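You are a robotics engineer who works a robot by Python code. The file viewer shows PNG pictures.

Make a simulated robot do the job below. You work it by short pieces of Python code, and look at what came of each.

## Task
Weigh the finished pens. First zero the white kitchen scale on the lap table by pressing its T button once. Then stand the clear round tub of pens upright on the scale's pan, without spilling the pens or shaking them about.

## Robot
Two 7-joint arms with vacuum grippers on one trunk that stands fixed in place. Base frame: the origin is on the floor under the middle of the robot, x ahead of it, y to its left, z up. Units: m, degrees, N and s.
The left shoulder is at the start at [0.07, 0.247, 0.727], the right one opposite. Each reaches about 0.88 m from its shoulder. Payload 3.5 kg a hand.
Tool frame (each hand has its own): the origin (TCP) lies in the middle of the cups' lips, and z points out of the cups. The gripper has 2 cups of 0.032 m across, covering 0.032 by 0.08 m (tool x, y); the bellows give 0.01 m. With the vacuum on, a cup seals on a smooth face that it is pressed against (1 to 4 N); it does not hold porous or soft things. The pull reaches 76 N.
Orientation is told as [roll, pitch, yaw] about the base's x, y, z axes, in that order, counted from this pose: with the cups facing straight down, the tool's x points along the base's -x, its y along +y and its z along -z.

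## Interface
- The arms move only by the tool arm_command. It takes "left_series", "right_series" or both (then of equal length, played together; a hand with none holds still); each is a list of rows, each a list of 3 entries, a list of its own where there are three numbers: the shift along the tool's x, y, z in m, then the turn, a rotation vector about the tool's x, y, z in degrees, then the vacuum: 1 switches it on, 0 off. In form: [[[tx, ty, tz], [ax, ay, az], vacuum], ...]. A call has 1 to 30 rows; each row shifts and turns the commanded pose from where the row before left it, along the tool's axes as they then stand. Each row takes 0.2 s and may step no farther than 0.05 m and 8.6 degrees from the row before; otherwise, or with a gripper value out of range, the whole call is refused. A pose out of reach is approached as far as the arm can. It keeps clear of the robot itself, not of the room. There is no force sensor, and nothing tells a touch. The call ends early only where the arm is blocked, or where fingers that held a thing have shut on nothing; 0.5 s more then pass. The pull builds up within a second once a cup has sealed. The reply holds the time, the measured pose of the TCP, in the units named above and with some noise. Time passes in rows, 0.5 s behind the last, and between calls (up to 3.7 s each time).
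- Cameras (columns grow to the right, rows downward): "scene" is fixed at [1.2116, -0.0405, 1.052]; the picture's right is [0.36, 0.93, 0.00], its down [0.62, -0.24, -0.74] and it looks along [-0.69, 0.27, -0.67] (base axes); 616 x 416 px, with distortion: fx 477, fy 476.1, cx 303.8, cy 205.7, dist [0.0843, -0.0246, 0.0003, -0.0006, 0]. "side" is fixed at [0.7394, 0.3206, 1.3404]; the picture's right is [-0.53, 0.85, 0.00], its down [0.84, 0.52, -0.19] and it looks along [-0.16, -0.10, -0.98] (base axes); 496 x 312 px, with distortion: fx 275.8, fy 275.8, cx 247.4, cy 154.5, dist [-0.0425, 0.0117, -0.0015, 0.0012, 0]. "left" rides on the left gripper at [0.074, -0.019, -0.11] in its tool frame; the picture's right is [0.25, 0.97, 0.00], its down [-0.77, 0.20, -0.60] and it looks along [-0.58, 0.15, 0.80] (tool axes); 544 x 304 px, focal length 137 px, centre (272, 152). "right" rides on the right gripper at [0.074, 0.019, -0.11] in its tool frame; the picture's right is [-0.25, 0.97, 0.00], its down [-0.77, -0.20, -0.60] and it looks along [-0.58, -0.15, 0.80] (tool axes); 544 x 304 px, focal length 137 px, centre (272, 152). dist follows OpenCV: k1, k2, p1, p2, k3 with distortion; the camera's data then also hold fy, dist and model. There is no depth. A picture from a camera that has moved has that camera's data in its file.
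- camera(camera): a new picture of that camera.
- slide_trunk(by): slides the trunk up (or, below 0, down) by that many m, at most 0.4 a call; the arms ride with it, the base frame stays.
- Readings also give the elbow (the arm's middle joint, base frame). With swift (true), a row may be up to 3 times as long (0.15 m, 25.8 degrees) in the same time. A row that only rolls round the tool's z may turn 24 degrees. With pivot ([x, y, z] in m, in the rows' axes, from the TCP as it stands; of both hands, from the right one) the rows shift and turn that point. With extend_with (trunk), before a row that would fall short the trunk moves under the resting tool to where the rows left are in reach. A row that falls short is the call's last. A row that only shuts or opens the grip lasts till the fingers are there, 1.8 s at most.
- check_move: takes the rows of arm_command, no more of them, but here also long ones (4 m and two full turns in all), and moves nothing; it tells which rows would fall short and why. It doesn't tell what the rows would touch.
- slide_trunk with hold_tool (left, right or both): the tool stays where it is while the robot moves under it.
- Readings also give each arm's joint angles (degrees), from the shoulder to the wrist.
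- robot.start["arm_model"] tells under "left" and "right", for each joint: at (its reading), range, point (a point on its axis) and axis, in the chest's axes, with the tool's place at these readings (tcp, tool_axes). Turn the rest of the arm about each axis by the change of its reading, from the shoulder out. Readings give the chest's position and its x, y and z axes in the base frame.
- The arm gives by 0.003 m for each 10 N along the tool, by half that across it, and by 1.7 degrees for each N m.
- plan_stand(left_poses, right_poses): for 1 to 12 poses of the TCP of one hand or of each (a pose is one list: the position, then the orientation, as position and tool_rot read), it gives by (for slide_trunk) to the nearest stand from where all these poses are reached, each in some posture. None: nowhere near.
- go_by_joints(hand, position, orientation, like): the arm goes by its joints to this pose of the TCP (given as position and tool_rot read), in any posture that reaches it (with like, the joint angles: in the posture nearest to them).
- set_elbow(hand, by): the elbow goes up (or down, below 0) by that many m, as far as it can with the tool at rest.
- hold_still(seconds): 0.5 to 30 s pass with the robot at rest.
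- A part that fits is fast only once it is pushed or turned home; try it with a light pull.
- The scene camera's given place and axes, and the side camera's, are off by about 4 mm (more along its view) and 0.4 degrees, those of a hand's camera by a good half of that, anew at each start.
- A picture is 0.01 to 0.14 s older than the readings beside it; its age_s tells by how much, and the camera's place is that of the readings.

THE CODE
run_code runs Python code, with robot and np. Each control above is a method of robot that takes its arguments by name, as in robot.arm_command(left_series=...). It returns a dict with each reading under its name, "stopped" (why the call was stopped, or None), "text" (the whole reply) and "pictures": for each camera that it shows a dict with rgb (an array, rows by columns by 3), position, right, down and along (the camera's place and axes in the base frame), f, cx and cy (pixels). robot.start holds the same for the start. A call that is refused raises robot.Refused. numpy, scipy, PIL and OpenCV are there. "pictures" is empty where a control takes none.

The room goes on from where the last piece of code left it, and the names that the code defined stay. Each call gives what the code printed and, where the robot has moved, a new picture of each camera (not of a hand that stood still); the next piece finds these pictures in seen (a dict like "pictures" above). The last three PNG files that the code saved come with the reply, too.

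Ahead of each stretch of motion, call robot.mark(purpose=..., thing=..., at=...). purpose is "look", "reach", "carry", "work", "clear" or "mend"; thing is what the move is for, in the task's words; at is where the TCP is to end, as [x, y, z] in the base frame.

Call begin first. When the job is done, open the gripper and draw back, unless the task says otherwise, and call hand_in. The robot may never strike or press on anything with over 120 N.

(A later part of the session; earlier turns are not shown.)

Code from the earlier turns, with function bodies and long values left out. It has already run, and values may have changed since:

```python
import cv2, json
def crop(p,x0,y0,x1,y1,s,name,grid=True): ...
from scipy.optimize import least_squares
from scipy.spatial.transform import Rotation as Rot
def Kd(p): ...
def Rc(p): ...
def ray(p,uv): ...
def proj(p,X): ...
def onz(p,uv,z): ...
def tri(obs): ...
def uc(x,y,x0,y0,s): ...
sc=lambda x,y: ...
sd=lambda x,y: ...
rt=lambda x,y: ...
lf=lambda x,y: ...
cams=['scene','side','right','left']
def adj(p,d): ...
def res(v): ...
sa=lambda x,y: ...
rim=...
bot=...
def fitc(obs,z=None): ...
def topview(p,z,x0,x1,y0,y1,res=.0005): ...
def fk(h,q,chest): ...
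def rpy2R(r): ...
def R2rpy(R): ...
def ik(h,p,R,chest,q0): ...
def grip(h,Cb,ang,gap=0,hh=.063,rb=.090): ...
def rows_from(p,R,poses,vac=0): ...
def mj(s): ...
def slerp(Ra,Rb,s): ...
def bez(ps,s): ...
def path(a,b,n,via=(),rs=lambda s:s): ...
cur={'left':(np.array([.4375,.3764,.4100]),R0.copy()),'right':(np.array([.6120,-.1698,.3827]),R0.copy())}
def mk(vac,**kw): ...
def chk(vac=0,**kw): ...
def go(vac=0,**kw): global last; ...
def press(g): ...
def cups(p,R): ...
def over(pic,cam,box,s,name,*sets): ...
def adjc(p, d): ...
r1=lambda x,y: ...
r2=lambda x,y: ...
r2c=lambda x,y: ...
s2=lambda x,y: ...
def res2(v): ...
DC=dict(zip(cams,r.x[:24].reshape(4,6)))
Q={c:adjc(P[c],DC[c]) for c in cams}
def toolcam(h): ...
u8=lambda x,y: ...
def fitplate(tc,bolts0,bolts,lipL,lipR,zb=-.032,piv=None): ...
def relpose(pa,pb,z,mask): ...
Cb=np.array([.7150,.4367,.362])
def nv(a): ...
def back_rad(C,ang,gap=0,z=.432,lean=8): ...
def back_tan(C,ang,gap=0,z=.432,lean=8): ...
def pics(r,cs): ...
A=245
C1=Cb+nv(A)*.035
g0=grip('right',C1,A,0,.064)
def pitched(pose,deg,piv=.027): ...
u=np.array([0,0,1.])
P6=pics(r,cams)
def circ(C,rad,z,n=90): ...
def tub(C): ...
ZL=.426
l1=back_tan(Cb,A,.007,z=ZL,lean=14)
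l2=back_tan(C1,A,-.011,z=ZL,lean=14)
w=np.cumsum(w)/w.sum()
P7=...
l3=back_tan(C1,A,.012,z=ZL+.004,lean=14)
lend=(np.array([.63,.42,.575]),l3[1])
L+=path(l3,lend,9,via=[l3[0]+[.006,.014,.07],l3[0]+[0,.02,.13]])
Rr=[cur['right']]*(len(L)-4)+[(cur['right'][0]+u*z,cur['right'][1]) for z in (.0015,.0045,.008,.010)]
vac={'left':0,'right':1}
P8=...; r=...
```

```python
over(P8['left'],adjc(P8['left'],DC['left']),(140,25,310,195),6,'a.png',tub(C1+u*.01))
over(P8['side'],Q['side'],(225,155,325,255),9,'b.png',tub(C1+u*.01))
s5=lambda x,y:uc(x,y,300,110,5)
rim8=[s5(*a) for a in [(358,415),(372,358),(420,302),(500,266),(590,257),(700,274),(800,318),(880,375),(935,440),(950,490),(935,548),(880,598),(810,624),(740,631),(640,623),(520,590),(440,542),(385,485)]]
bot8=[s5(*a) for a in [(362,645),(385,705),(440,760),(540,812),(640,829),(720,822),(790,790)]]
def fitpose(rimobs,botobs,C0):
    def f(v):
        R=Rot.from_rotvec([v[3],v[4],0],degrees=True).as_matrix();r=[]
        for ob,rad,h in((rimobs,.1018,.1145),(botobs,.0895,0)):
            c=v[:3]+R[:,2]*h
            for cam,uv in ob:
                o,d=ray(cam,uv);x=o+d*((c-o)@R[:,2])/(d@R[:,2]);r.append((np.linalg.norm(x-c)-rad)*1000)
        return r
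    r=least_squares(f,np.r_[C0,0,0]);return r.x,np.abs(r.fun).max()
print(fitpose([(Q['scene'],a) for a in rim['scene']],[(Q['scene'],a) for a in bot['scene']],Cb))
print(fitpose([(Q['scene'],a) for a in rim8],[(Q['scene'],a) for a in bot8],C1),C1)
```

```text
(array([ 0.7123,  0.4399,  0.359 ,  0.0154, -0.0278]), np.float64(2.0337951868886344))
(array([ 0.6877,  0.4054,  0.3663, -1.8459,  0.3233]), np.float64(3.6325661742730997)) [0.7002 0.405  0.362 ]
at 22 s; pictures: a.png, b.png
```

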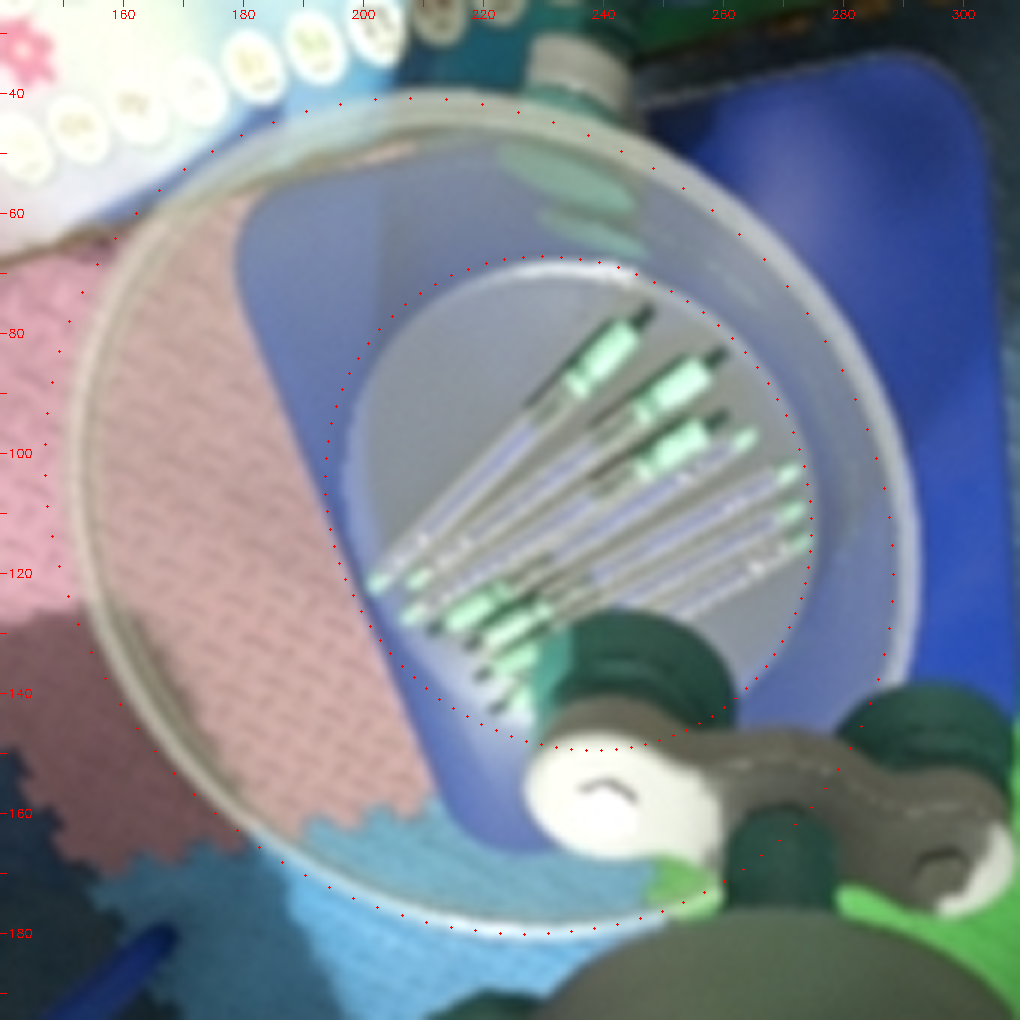

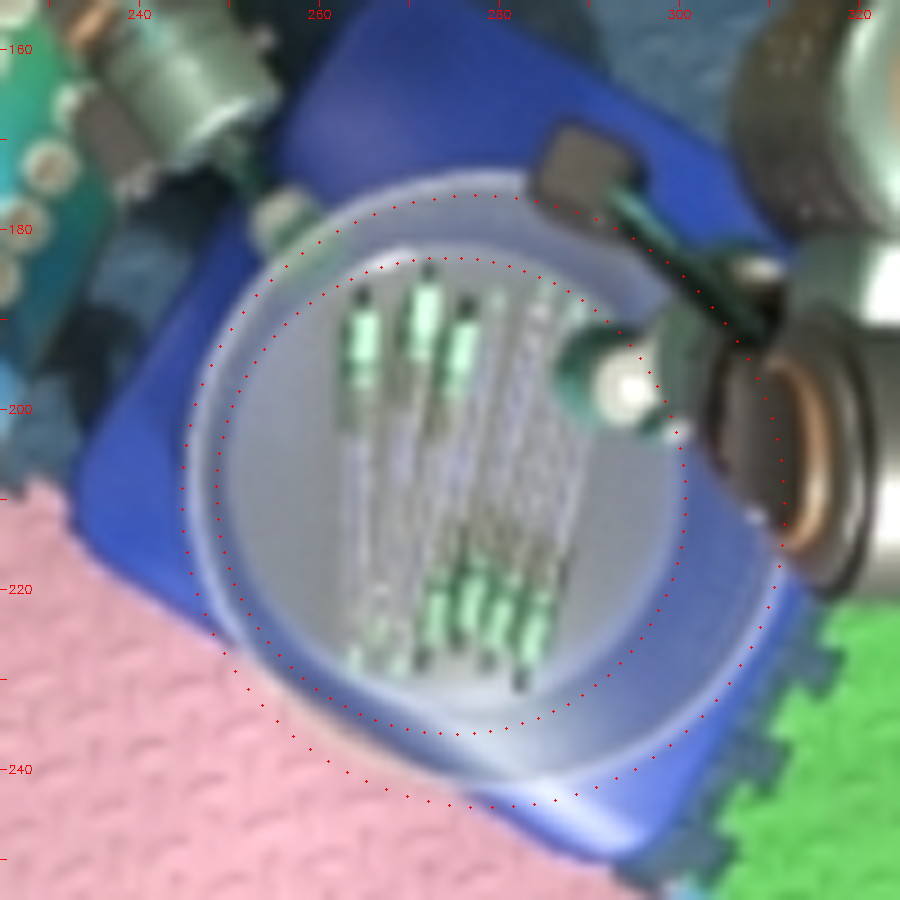

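```python
l6=lambda x,y:uc(x,y,140,25,6); d9=lambda x,y:uc(x,y,225,155,9)
cl=adjc(P8['left'],DC['left'])
rimL=[l6(*a) for a in [(78,480),(100,320),(180,200),(300,125),(440,100),(560,118),(700,185),(810,290),(880,420),(910,560),(900,670),(700,905),(540,928),(380,905),(240,825),(130,685)]]
rimS=[d9(*a) for a in [(192,500),(215,365),(290,255),(380,198),(480,178),(225,625),(320,730),(420,775),(520,787),(620,755),(720,680),(775,580)]]
ro=[(Q['scene'],a) for a in rim8]+[(Q['side'],a) for a in rimS]
print(fitpose(ro,[(Q['scene'],a) for a in bot8],C1))
ft=fitpose(ro+[(cl,a) for a in rimL],[(Q['scene'],a) for a in bot8],C1);print(ft)
# relative motion of tub in the hand, from pen ends in the right camera
ga=cv2.cvtColor(P7['right']['rgb'],cv2.COLOR_RGB2GRAY)
Cn=np.array([ft[0][0],ft[0][1],.371])
over(P8['right'],adjc(P8['right'],DC['right']),(160,0,400,220),5,'a.png',tub(Cn),cups(*cur['right']))
```

```text
(array([ 0.6929,  0.4007,  0.3719, -2.0829, -0.0201]), np.float64(4.184751574982146))
(array([ 0.6945,  0.4024,  0.3722, -1.4665, -0.4709]), np.float64(6.123139246535819))
at 22 s; pictures: a.png
```

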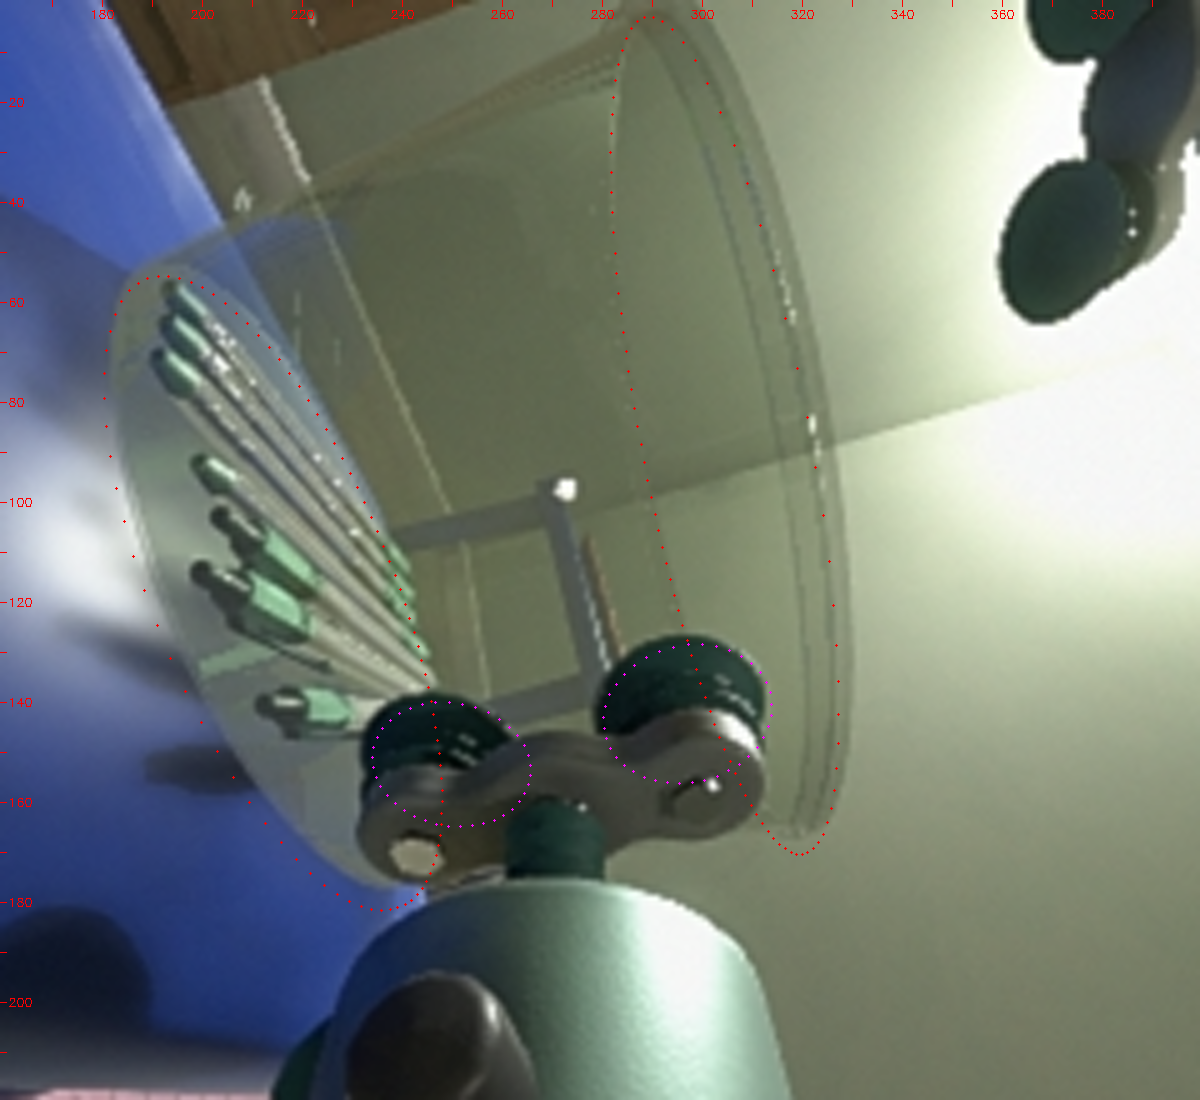

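```python
Cn=np.array([.6933,.404,.371]); p0,Rg=cur['right']
off=Rg.T@(Cn-p0)
Rf=Rg@Rot.from_rotvec([-1,0,0],degrees=True).as_matrix()
Cs=np.array([.680,.029,.2645])
from scipy.interpolate import BSpline
ctrl=np.array([Cn,[.6933,.402,.393],[.690,.32,.393],[.684,.16,.393],[.681,.05,.385],[.680,.029,.33],Cs+u*.008])
k=3;kn=np.r_[[0]*k,np.linspace(0,1,len(ctrl)-k+1),[1]*k];cv=BSpline(kn,ctrl,k)(np.linspace(0,1,1000))
sl=np.r_[0,np.cumsum(np.linalg.norm(np.diff(cv,axis=0),axis=1))];N=28;Rr=[]
for i in range(1,N+1):
    s=mj(i/N);c=np.array([np.interp(s*sl[-1],sl,cv[:,j]) for j in range(3)]);R=slerp(Rg,Rf,min(1,s*3))
    Rr.append((c-R@off,R)); print(c,Rr[-1][0])
if chk(1,right=Rr):
    robot.mark(purpose="carry",thing="clear round tub of pens",at=Rr[-1][0].tolist())
    r=go(1,right=Rr)
    P9=pics(r,cams)
    over(P9['right'],adjc(P9['right'],DC['right']),(120,0,360,220),5,'a.png',circ(Cs,.087,Cs[2]),circ(Cs,.087,Cs[2]+.008))
    over(P9['side'],Q['side'],(130,90,250,210),8,'b.png',tub(Cs+u*.008))
    over(P9['scene'],Q['scene'],(60,210,320,410),5,'c.png',tub(Cs+u*.008))
```

```text
[0.6933 0.4038 0.3727] [0.6598 0.3181 0.4377]
[0.6932 0.402  0.3774] [0.6597 0.3163 0.4423]
[0.693  0.3965 0.3832] [0.6595 0.3107 0.448 ]
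[0.6927 0.3867 0.3877] [0.6591 0.3009 0.4525]
[0.6922 0.3737 0.3906] [0.6585 0.2877 0.4552]
[0.6916 0.3581 0.3922] [0.6579 0.2721 0.4566]
[0.6909 0.3404 0.3928] [0.6571 0.2543 0.4571]
[0.6901 0.321  0.393 ] [0.6563 0.2347 0.457 ]
[0.6893 0.3    0.393 ] [0.6555 0.2136 0.4568]
[0.6884 0.2778 0.393 ] [0.6545 0.1913 0.4566]
[0.6876 0.2546 0.3929] [0.6536 0.1679 0.4563]
[0.6867 0.2306 0.3928] [0.6527 0.1439 0.4561]
[0.6858 0.2061 0.3925] [0.6518 0.1194 0.4559]
[0.6849 0.1813 0.392 ] [0.651  0.0946 0.4554]
[0.6841 0.1566 0.3913] [0.6501 0.0699 0.4547]
[0.6833 0.1321 0.39  ] [0.6494 0.0454 0.4533]
[0.6826 0.1082 0.3874] [0.6486 0.0215 0.4508]
[0.6819 0.0855 0.3825] [ 0.648  -0.0012  0.4459]
[0.6813 0.0651 0.3738] [ 0.6473 -0.0216  0.4372]
[0.6808 0.0492 0.3604] [ 0.6468 -0.0375  0.4237]
[0.6804 0.0392 0.3437] [ 0.6465 -0.0475  0.4071]
[0.6802 0.0339 0.3269] [ 0.6462 -0.0528  0.3903]
[0.6801 0.0312 0.3115] [ 0.6461 -0.0555  0.3748]
[0.68   0.0298 0.2981] [ 0.6461 -0.0568  0.3615]
[0.68   0.0293 0.2873] [ 0.646  -0.0574  0.3507]
[0.68   0.0291 0.2793] [ 0.646  -0.0576  0.3426]
[0.68   0.029  0.2742] [ 0.646  -0.0577  0.3376]
[0.68   0.029  0.2725] [ 0.646  -0.0577  0.3359]
right_series 28 max step 0.0248 0.14
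every row is in reach
time_s: 27.8
left_position: [0.6306, 0.4205, 0.5741]
left_tool_rot: [-0.1, 14.0, 65.1]
left_joint angles: [133.8, 16.4, -4.5, 41.7, 16.7, -99.7, 34.0]
left_elbow: [0.3395, 0.3511, 0.7191]
right_position: [0.6451, -0.0571, 0.3353]
right_tool_rot: [95.9, 0.0, -24.9]
right_joint angles: [90.9, 29.7, 40.2, 84.1, -55.9, -8.0, 6.2]
right_elbow: [0.3889, -0.4076, 0.4864]
right joints allow a turn about the tool's z of: [210.0, -190.0]
trunk travel left (down, up): [-0.001, 0.839]
chest position: [0.0006, -0.0002, 0.5142]
chest axes: [[1.0, 0.0, -0.0004], [0.0, 1.0, 0.0002], [0.0004, -0.0002, 1.0]]
right err mm [-0.9  0.6 -0.6] deg [-0.09  0.04  0.1 ]
at 28 s; pictures: scene, right, side, a.png, b.png, c.png
```

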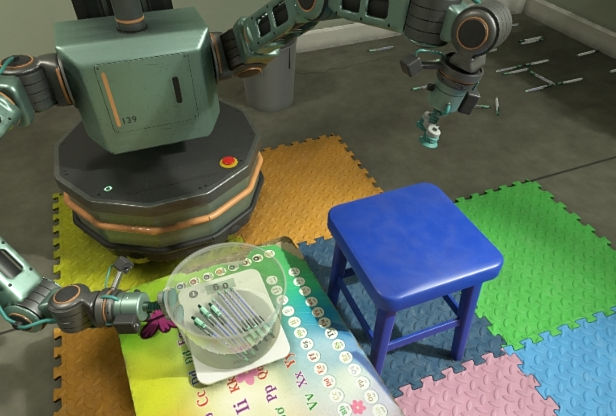

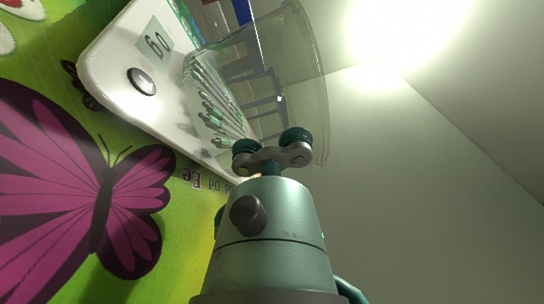

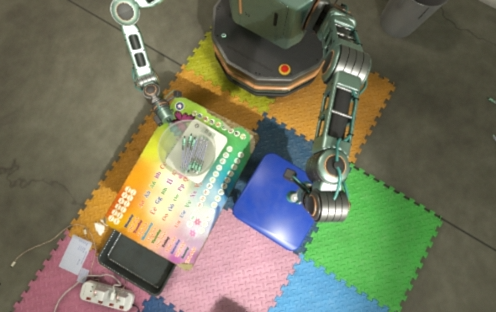

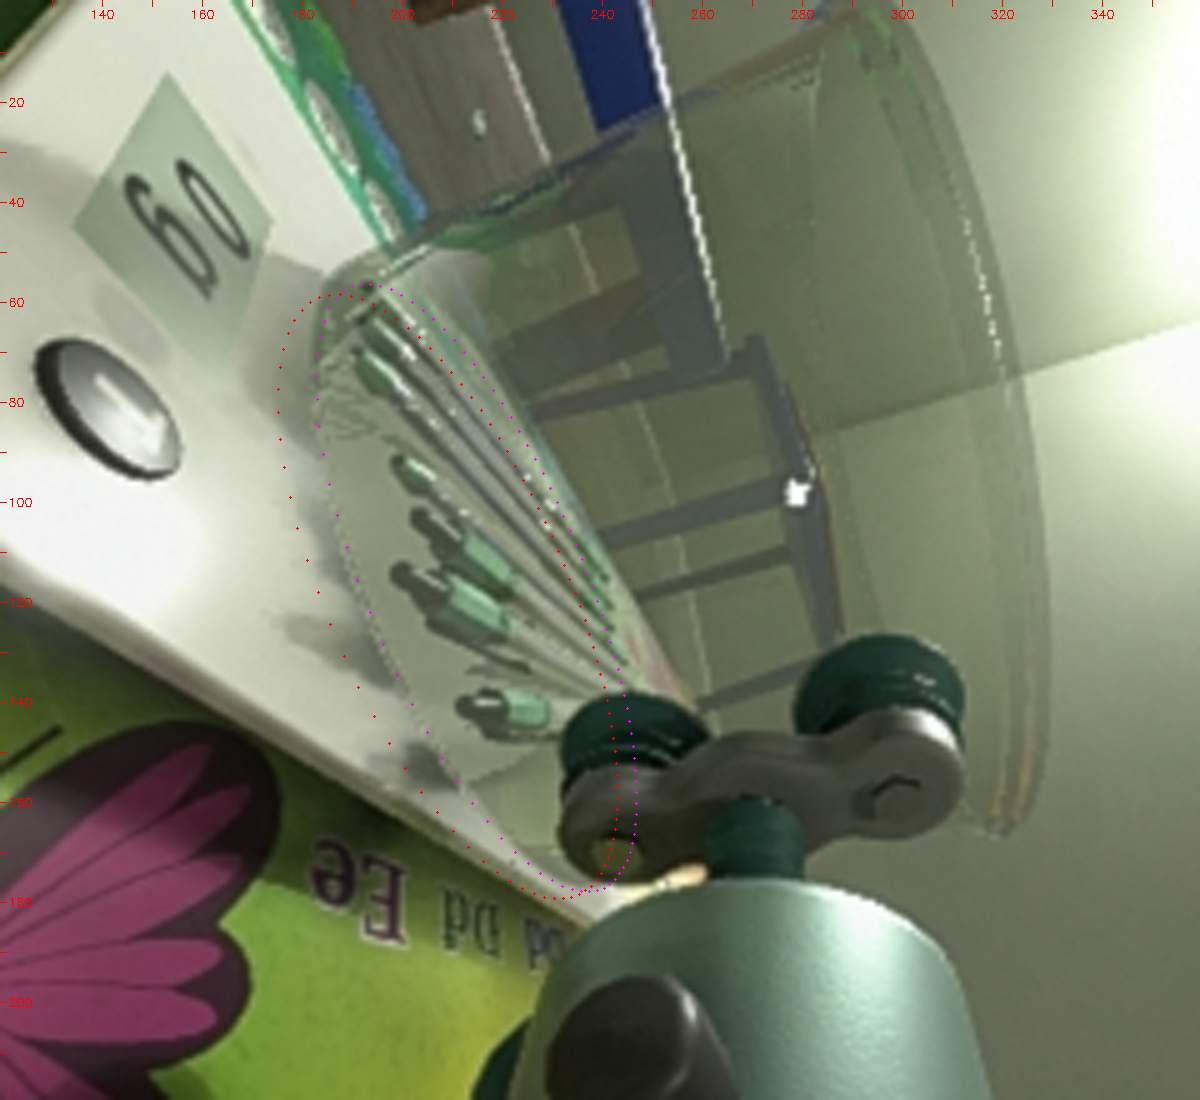

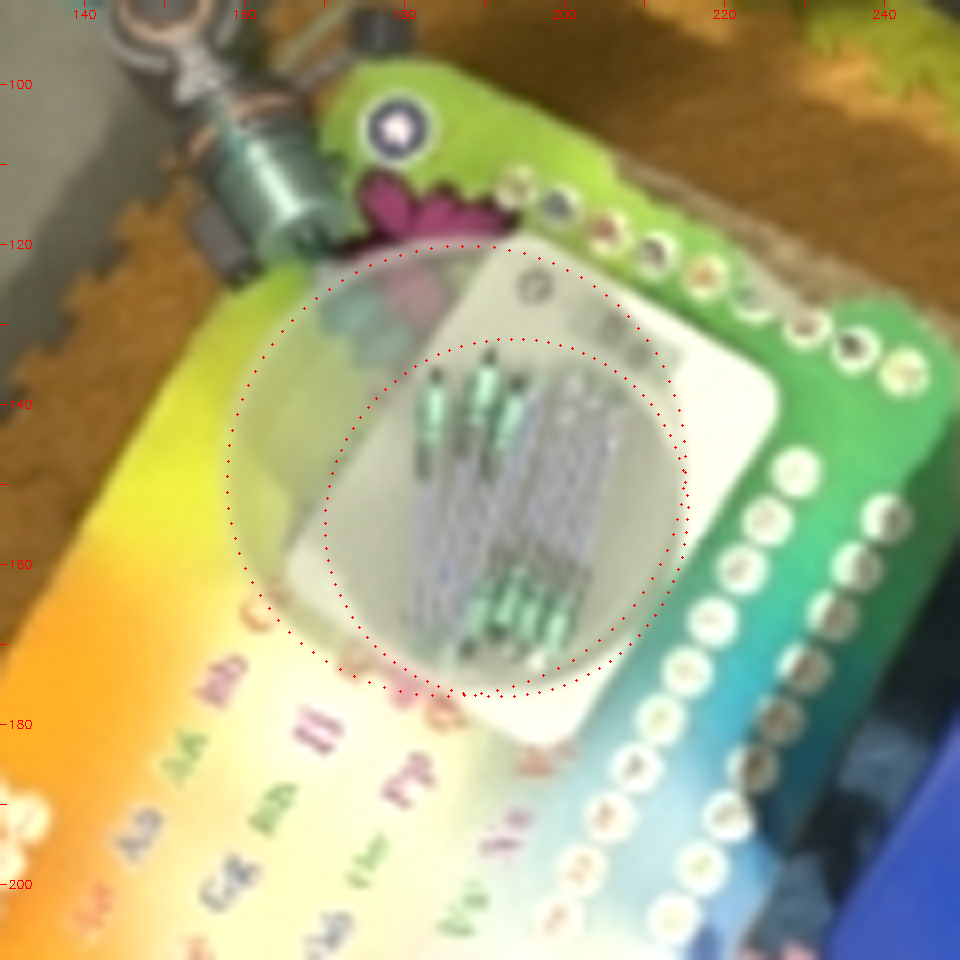

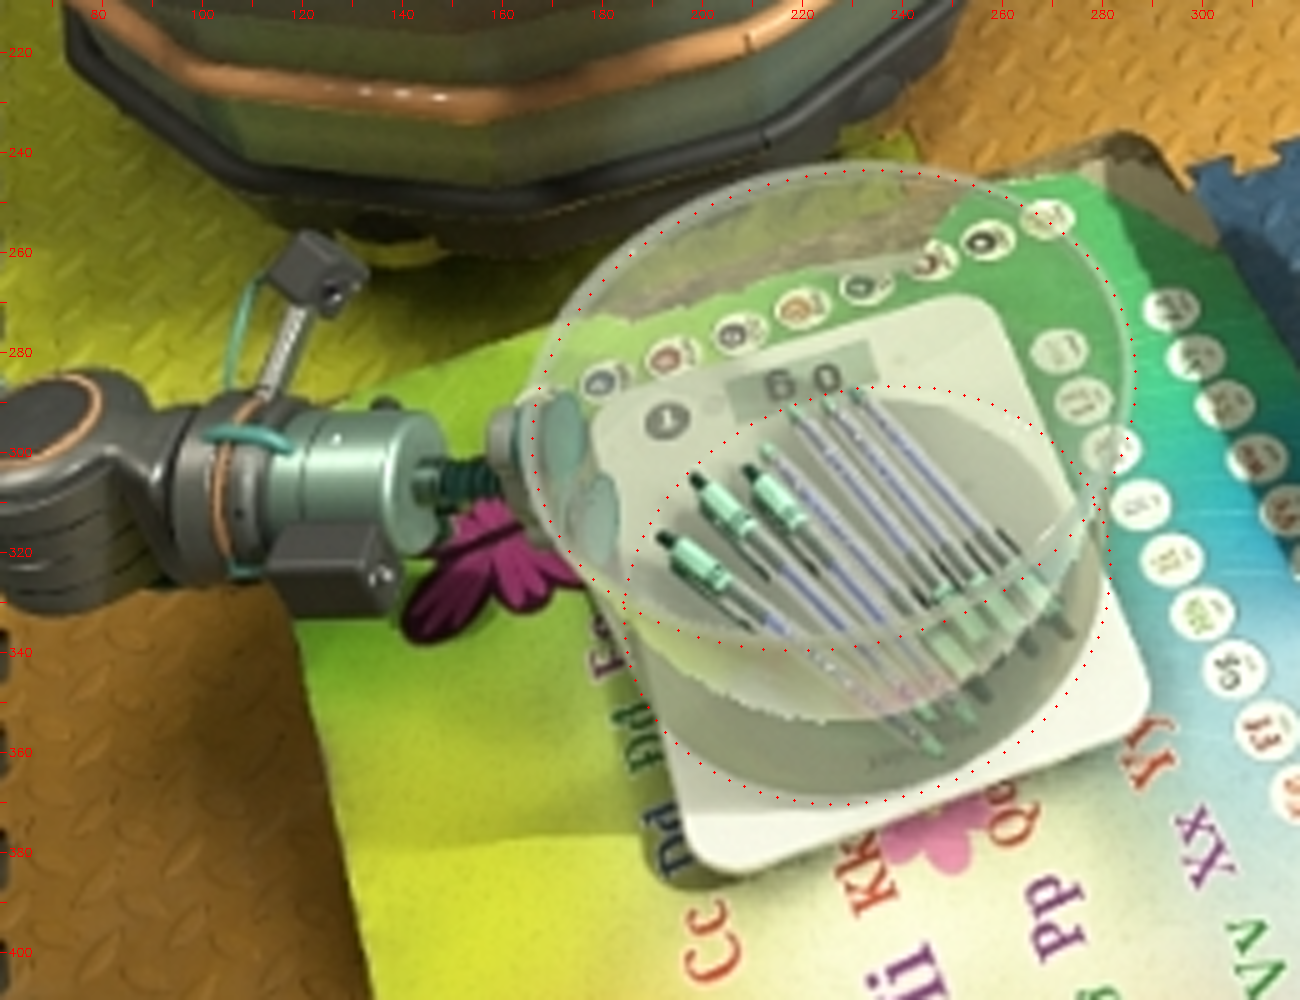

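```python
p,R=cur['right']
Rr=[(p+np.array([.002*min(1,s*1.6),0,-.0085*s]),R) for s in (.2,.47,.7,.88,1)]
robot.mark(purpose="carry",thing="clear round tub of pens",at=Rr[-1][0].tolist())
r=go(1,right=Rr)
P10=pics(r,('right','scene'))
over(P10['right'],adjc(P10['right'],DC['right']),(120,0,360,220),5,'a.png',circ(Cs,.087,Cs[2]))
crop(P10['scene'],60,210,320,410,5,'c.png');
```

```text
time_s: 28.8
left_position: [0.6304, 0.4204, 0.5745]
left_tool_rot: [-0.1, 14.0, 65.1]
left_joint angles: [133.8, 16.4, -4.5, 41.7, 16.7, -99.7, 34.0]
left_elbow: [0.3395, 0.3511, 0.7191]
right_position: [0.646, -0.0574, 0.3294]
right_tool_rot: [96.1, 0.2, -25.0]
right_joint angles: [89.8, 29.4, 40.4, 82.8, -56.4, -8.3, 6.4]
right_elbow: [0.3917, -0.4028, 0.4816]
right joints allow a turn about the tool's z of: [210.0, -190.0]
trunk travel left (down, up): [-0.001, 0.839]
chest position: [0.0003, -0.0002, 0.5143]
chest axes: [[1.0, 0.0, 0.0002], [0.0, 1.0, 0.0002], [-0.0002, -0.0002, 1.0]]
right err mm [-2.   0.3  2. ] deg [ 0.18  0.14 -0.  ]
at 29 s; pictures: scene, right, side, a.png, c.png
```

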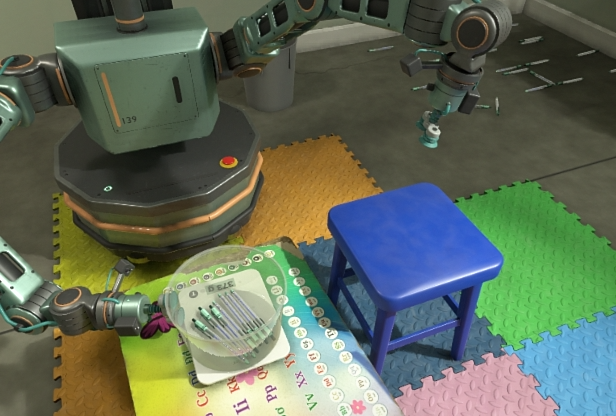

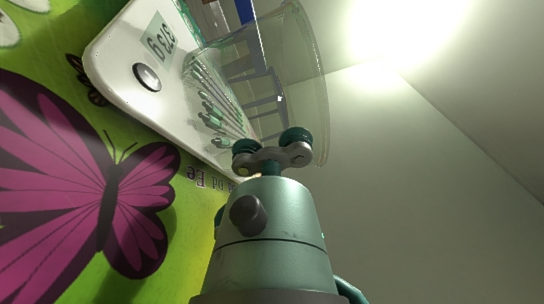

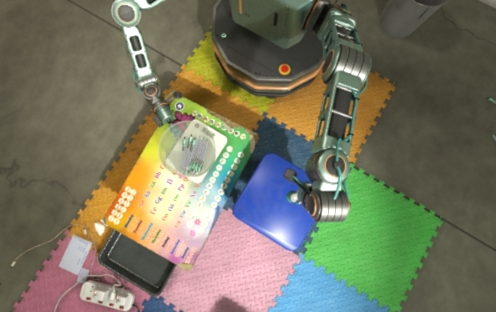

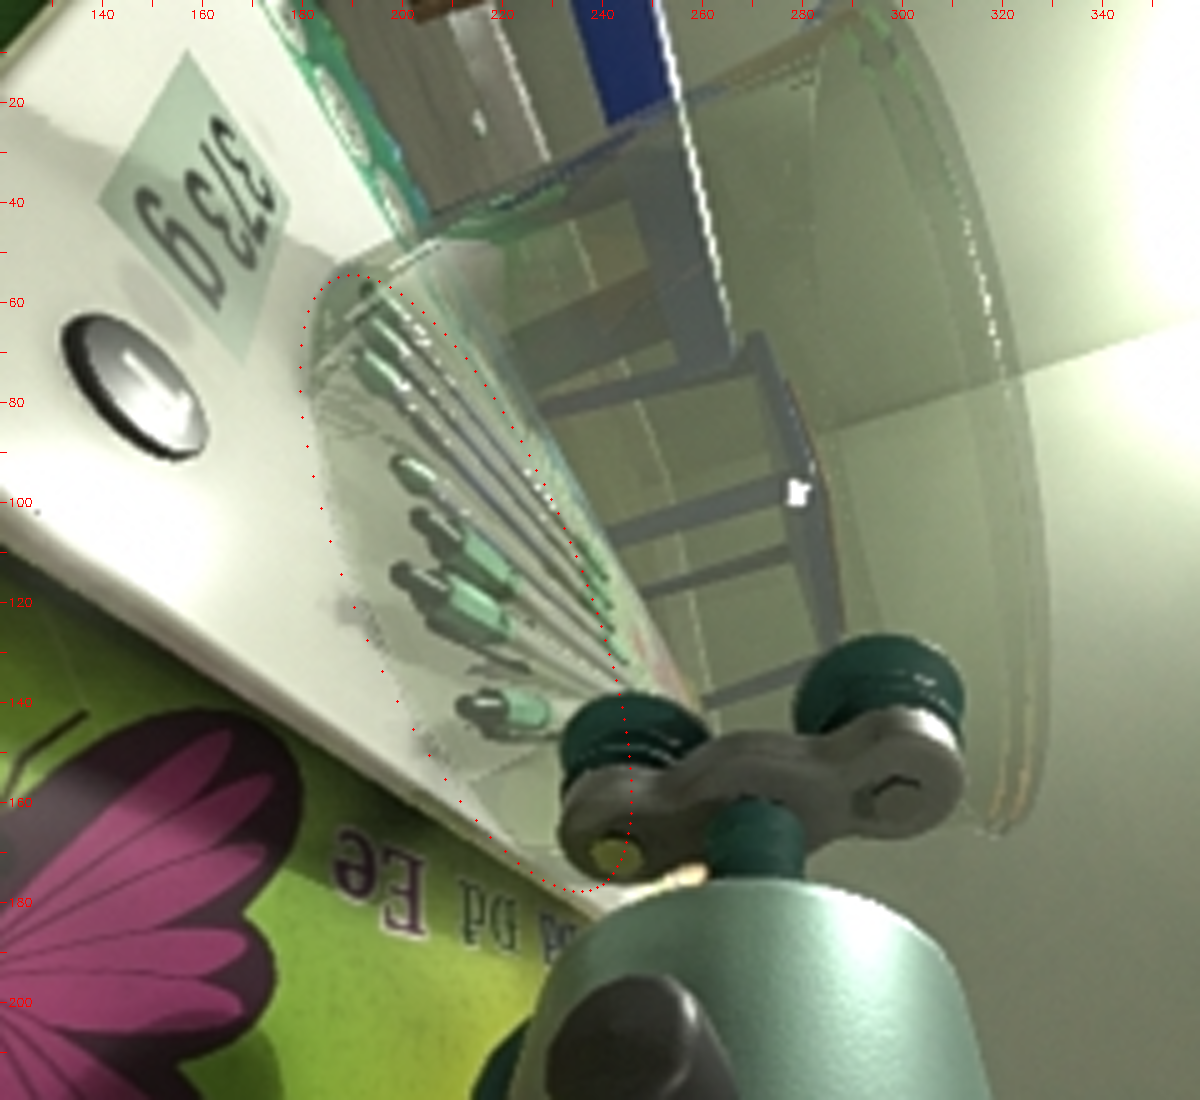

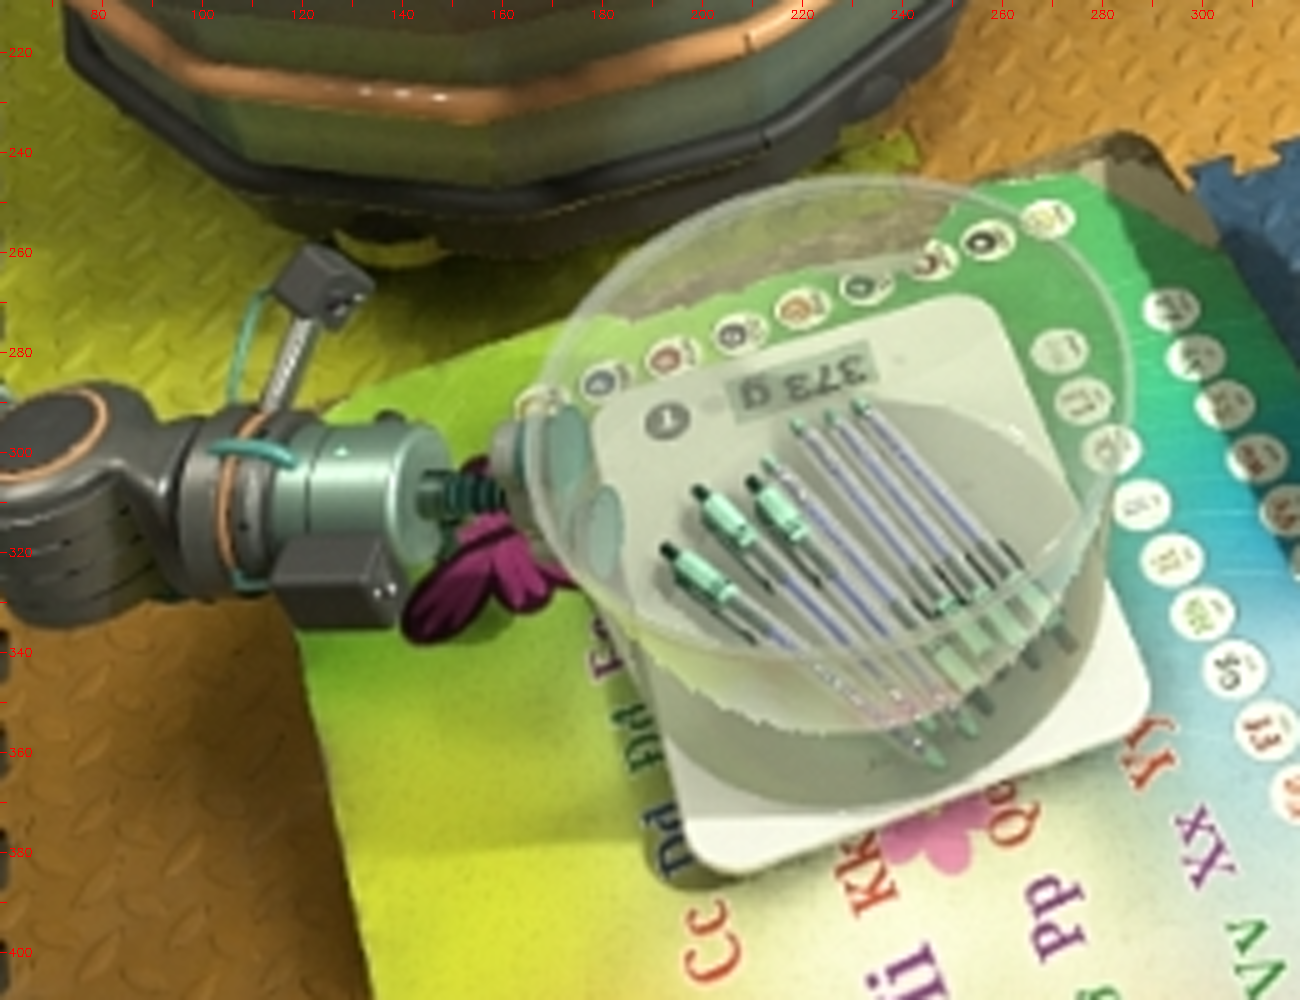

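```python
p,R=cur['right']
e=(p+nv(A)*.10+u*.05,R)
Rr=[(p,R)]*4+[(p+nv(A)*.002,R)]+path((p+nv(A)*.002,R),e,9,via=[p+nv(A)*.06+u*.002])
if chk(0,right=Rr):
    robot.mark(purpose="clear",thing="clear round tub of pens",at=e[0].tolist())
    r=go(0,right=Rr)
    P11=pics(r,cams)
    crop(P11['right'],120,40,360,220,5,'a.png')
    over(P11['side'],Q['side'],(130,90,250,210),8,'b.png',tub(Cs))
    crop(P11['scene'],120,220,320,410,5,'c.png')
```

```text
right_series 14 max step 0.0183 0.0
every row is in reach
time_s: 32.4
left_position: [0.6305, 0.4205, 0.5741]
left_tool_rot: [-0.1, 14.0, 65.1]
left_joint angles: [133.8, 16.4, -4.5, 41.8, 16.7, -99.6, 34.0]
left_elbow: [0.3401, 0.3511, 0.7209]
right_position: [0.6049, -0.1475, 0.375]
right_tool_rot: [96.1, 0.2, -25.0]
right_joint angles: [100.3, 44.2, 34.2, 97.0, -55.8, -14.7, 3.9]
right_elbow: [0.3382, -0.4837, 0.5257]
right joints allow a turn about the tool's z of: [180.0, -180.0]
trunk travel left (down, up): [-0.001, 0.839]
chest position: [-0.0008, 0.0004, 0.5155]
chest axes: [[1.0, 0.0, -0.0002], [0.0, 1.0, 0.0], [0.0002, 0.0, 1.0]]
right err mm [-0.9  0.8 -2.4] deg [ 0.18  0.14 -0.  ]
at 32 s; pictures: scene, right, side, a.png, b.png, c.png
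```

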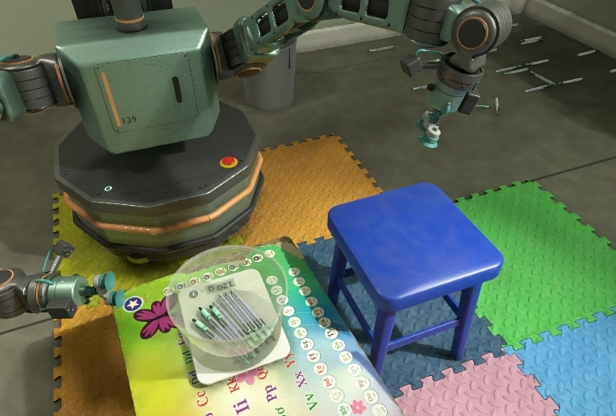

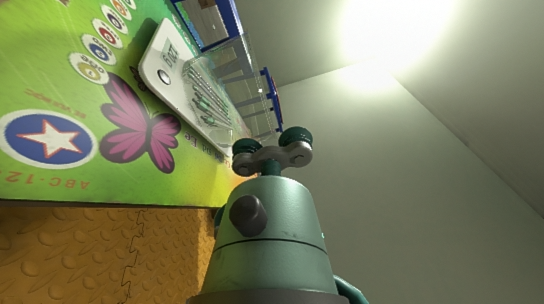

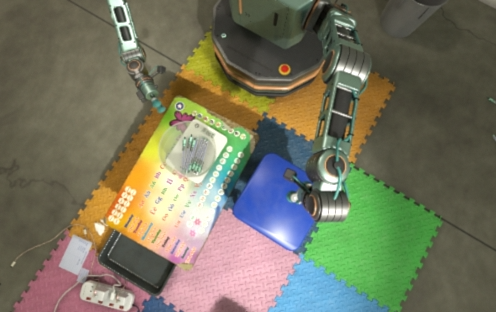

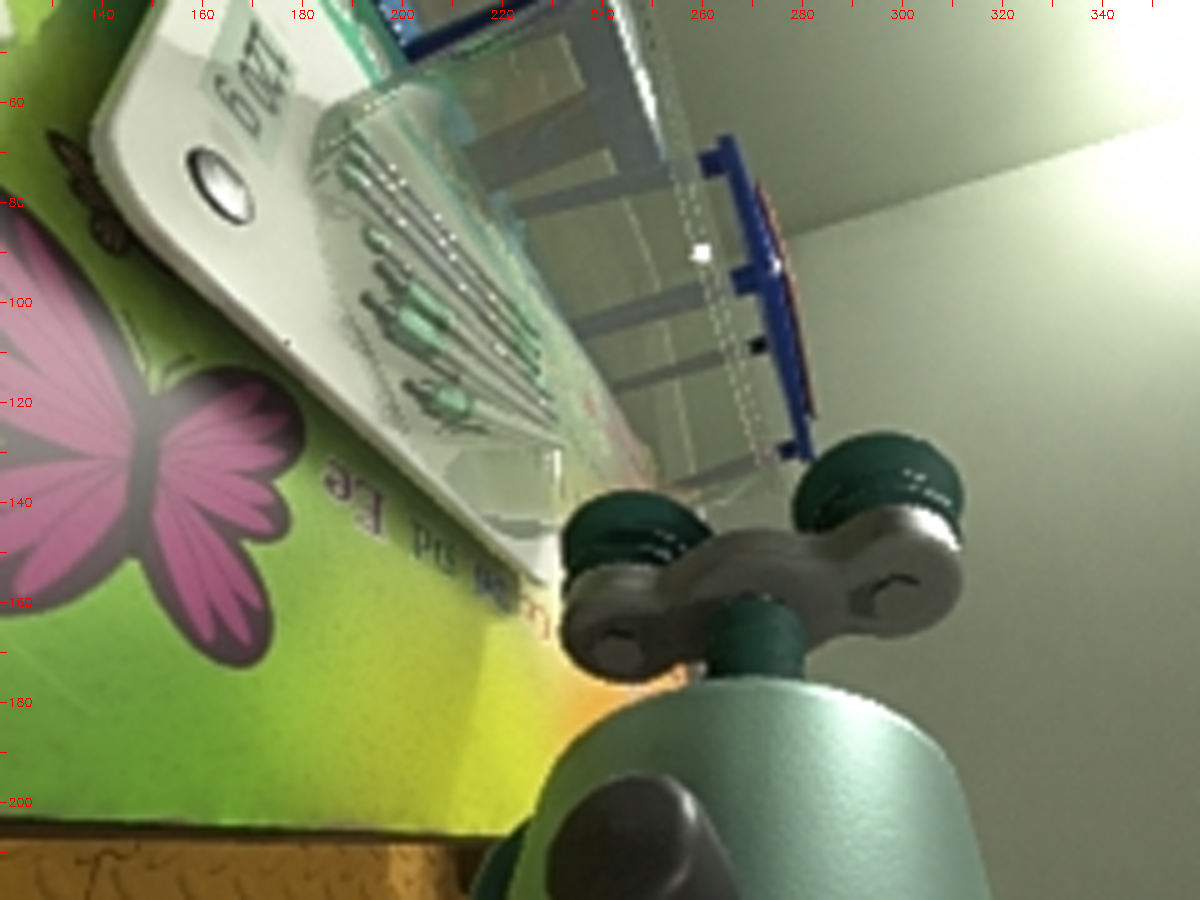

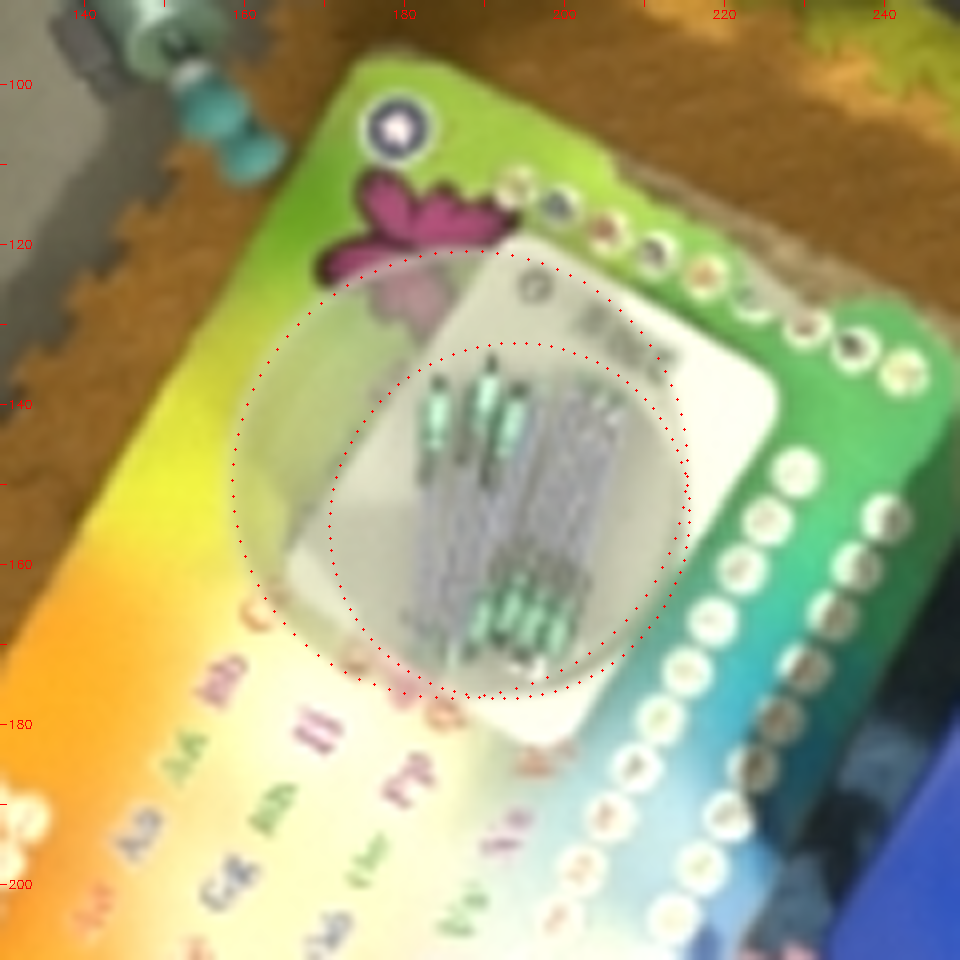

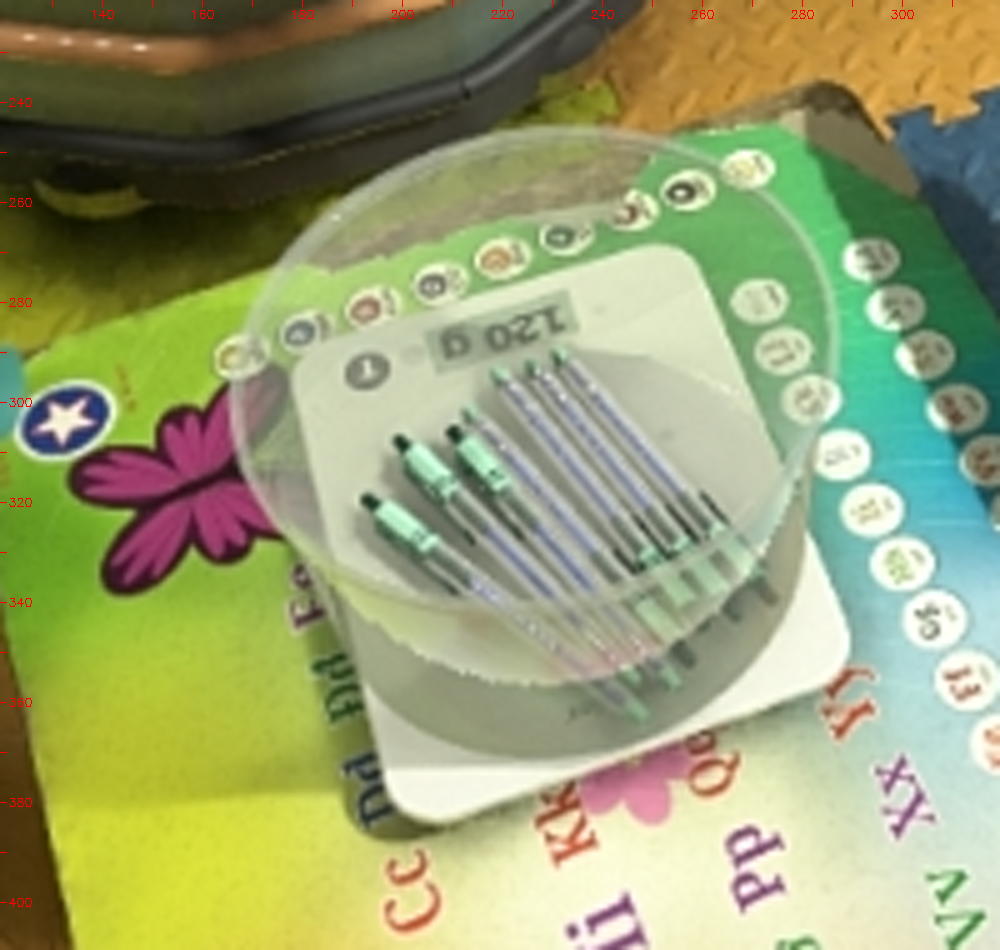

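Request:
hand_in()

```text
Handed in.
```

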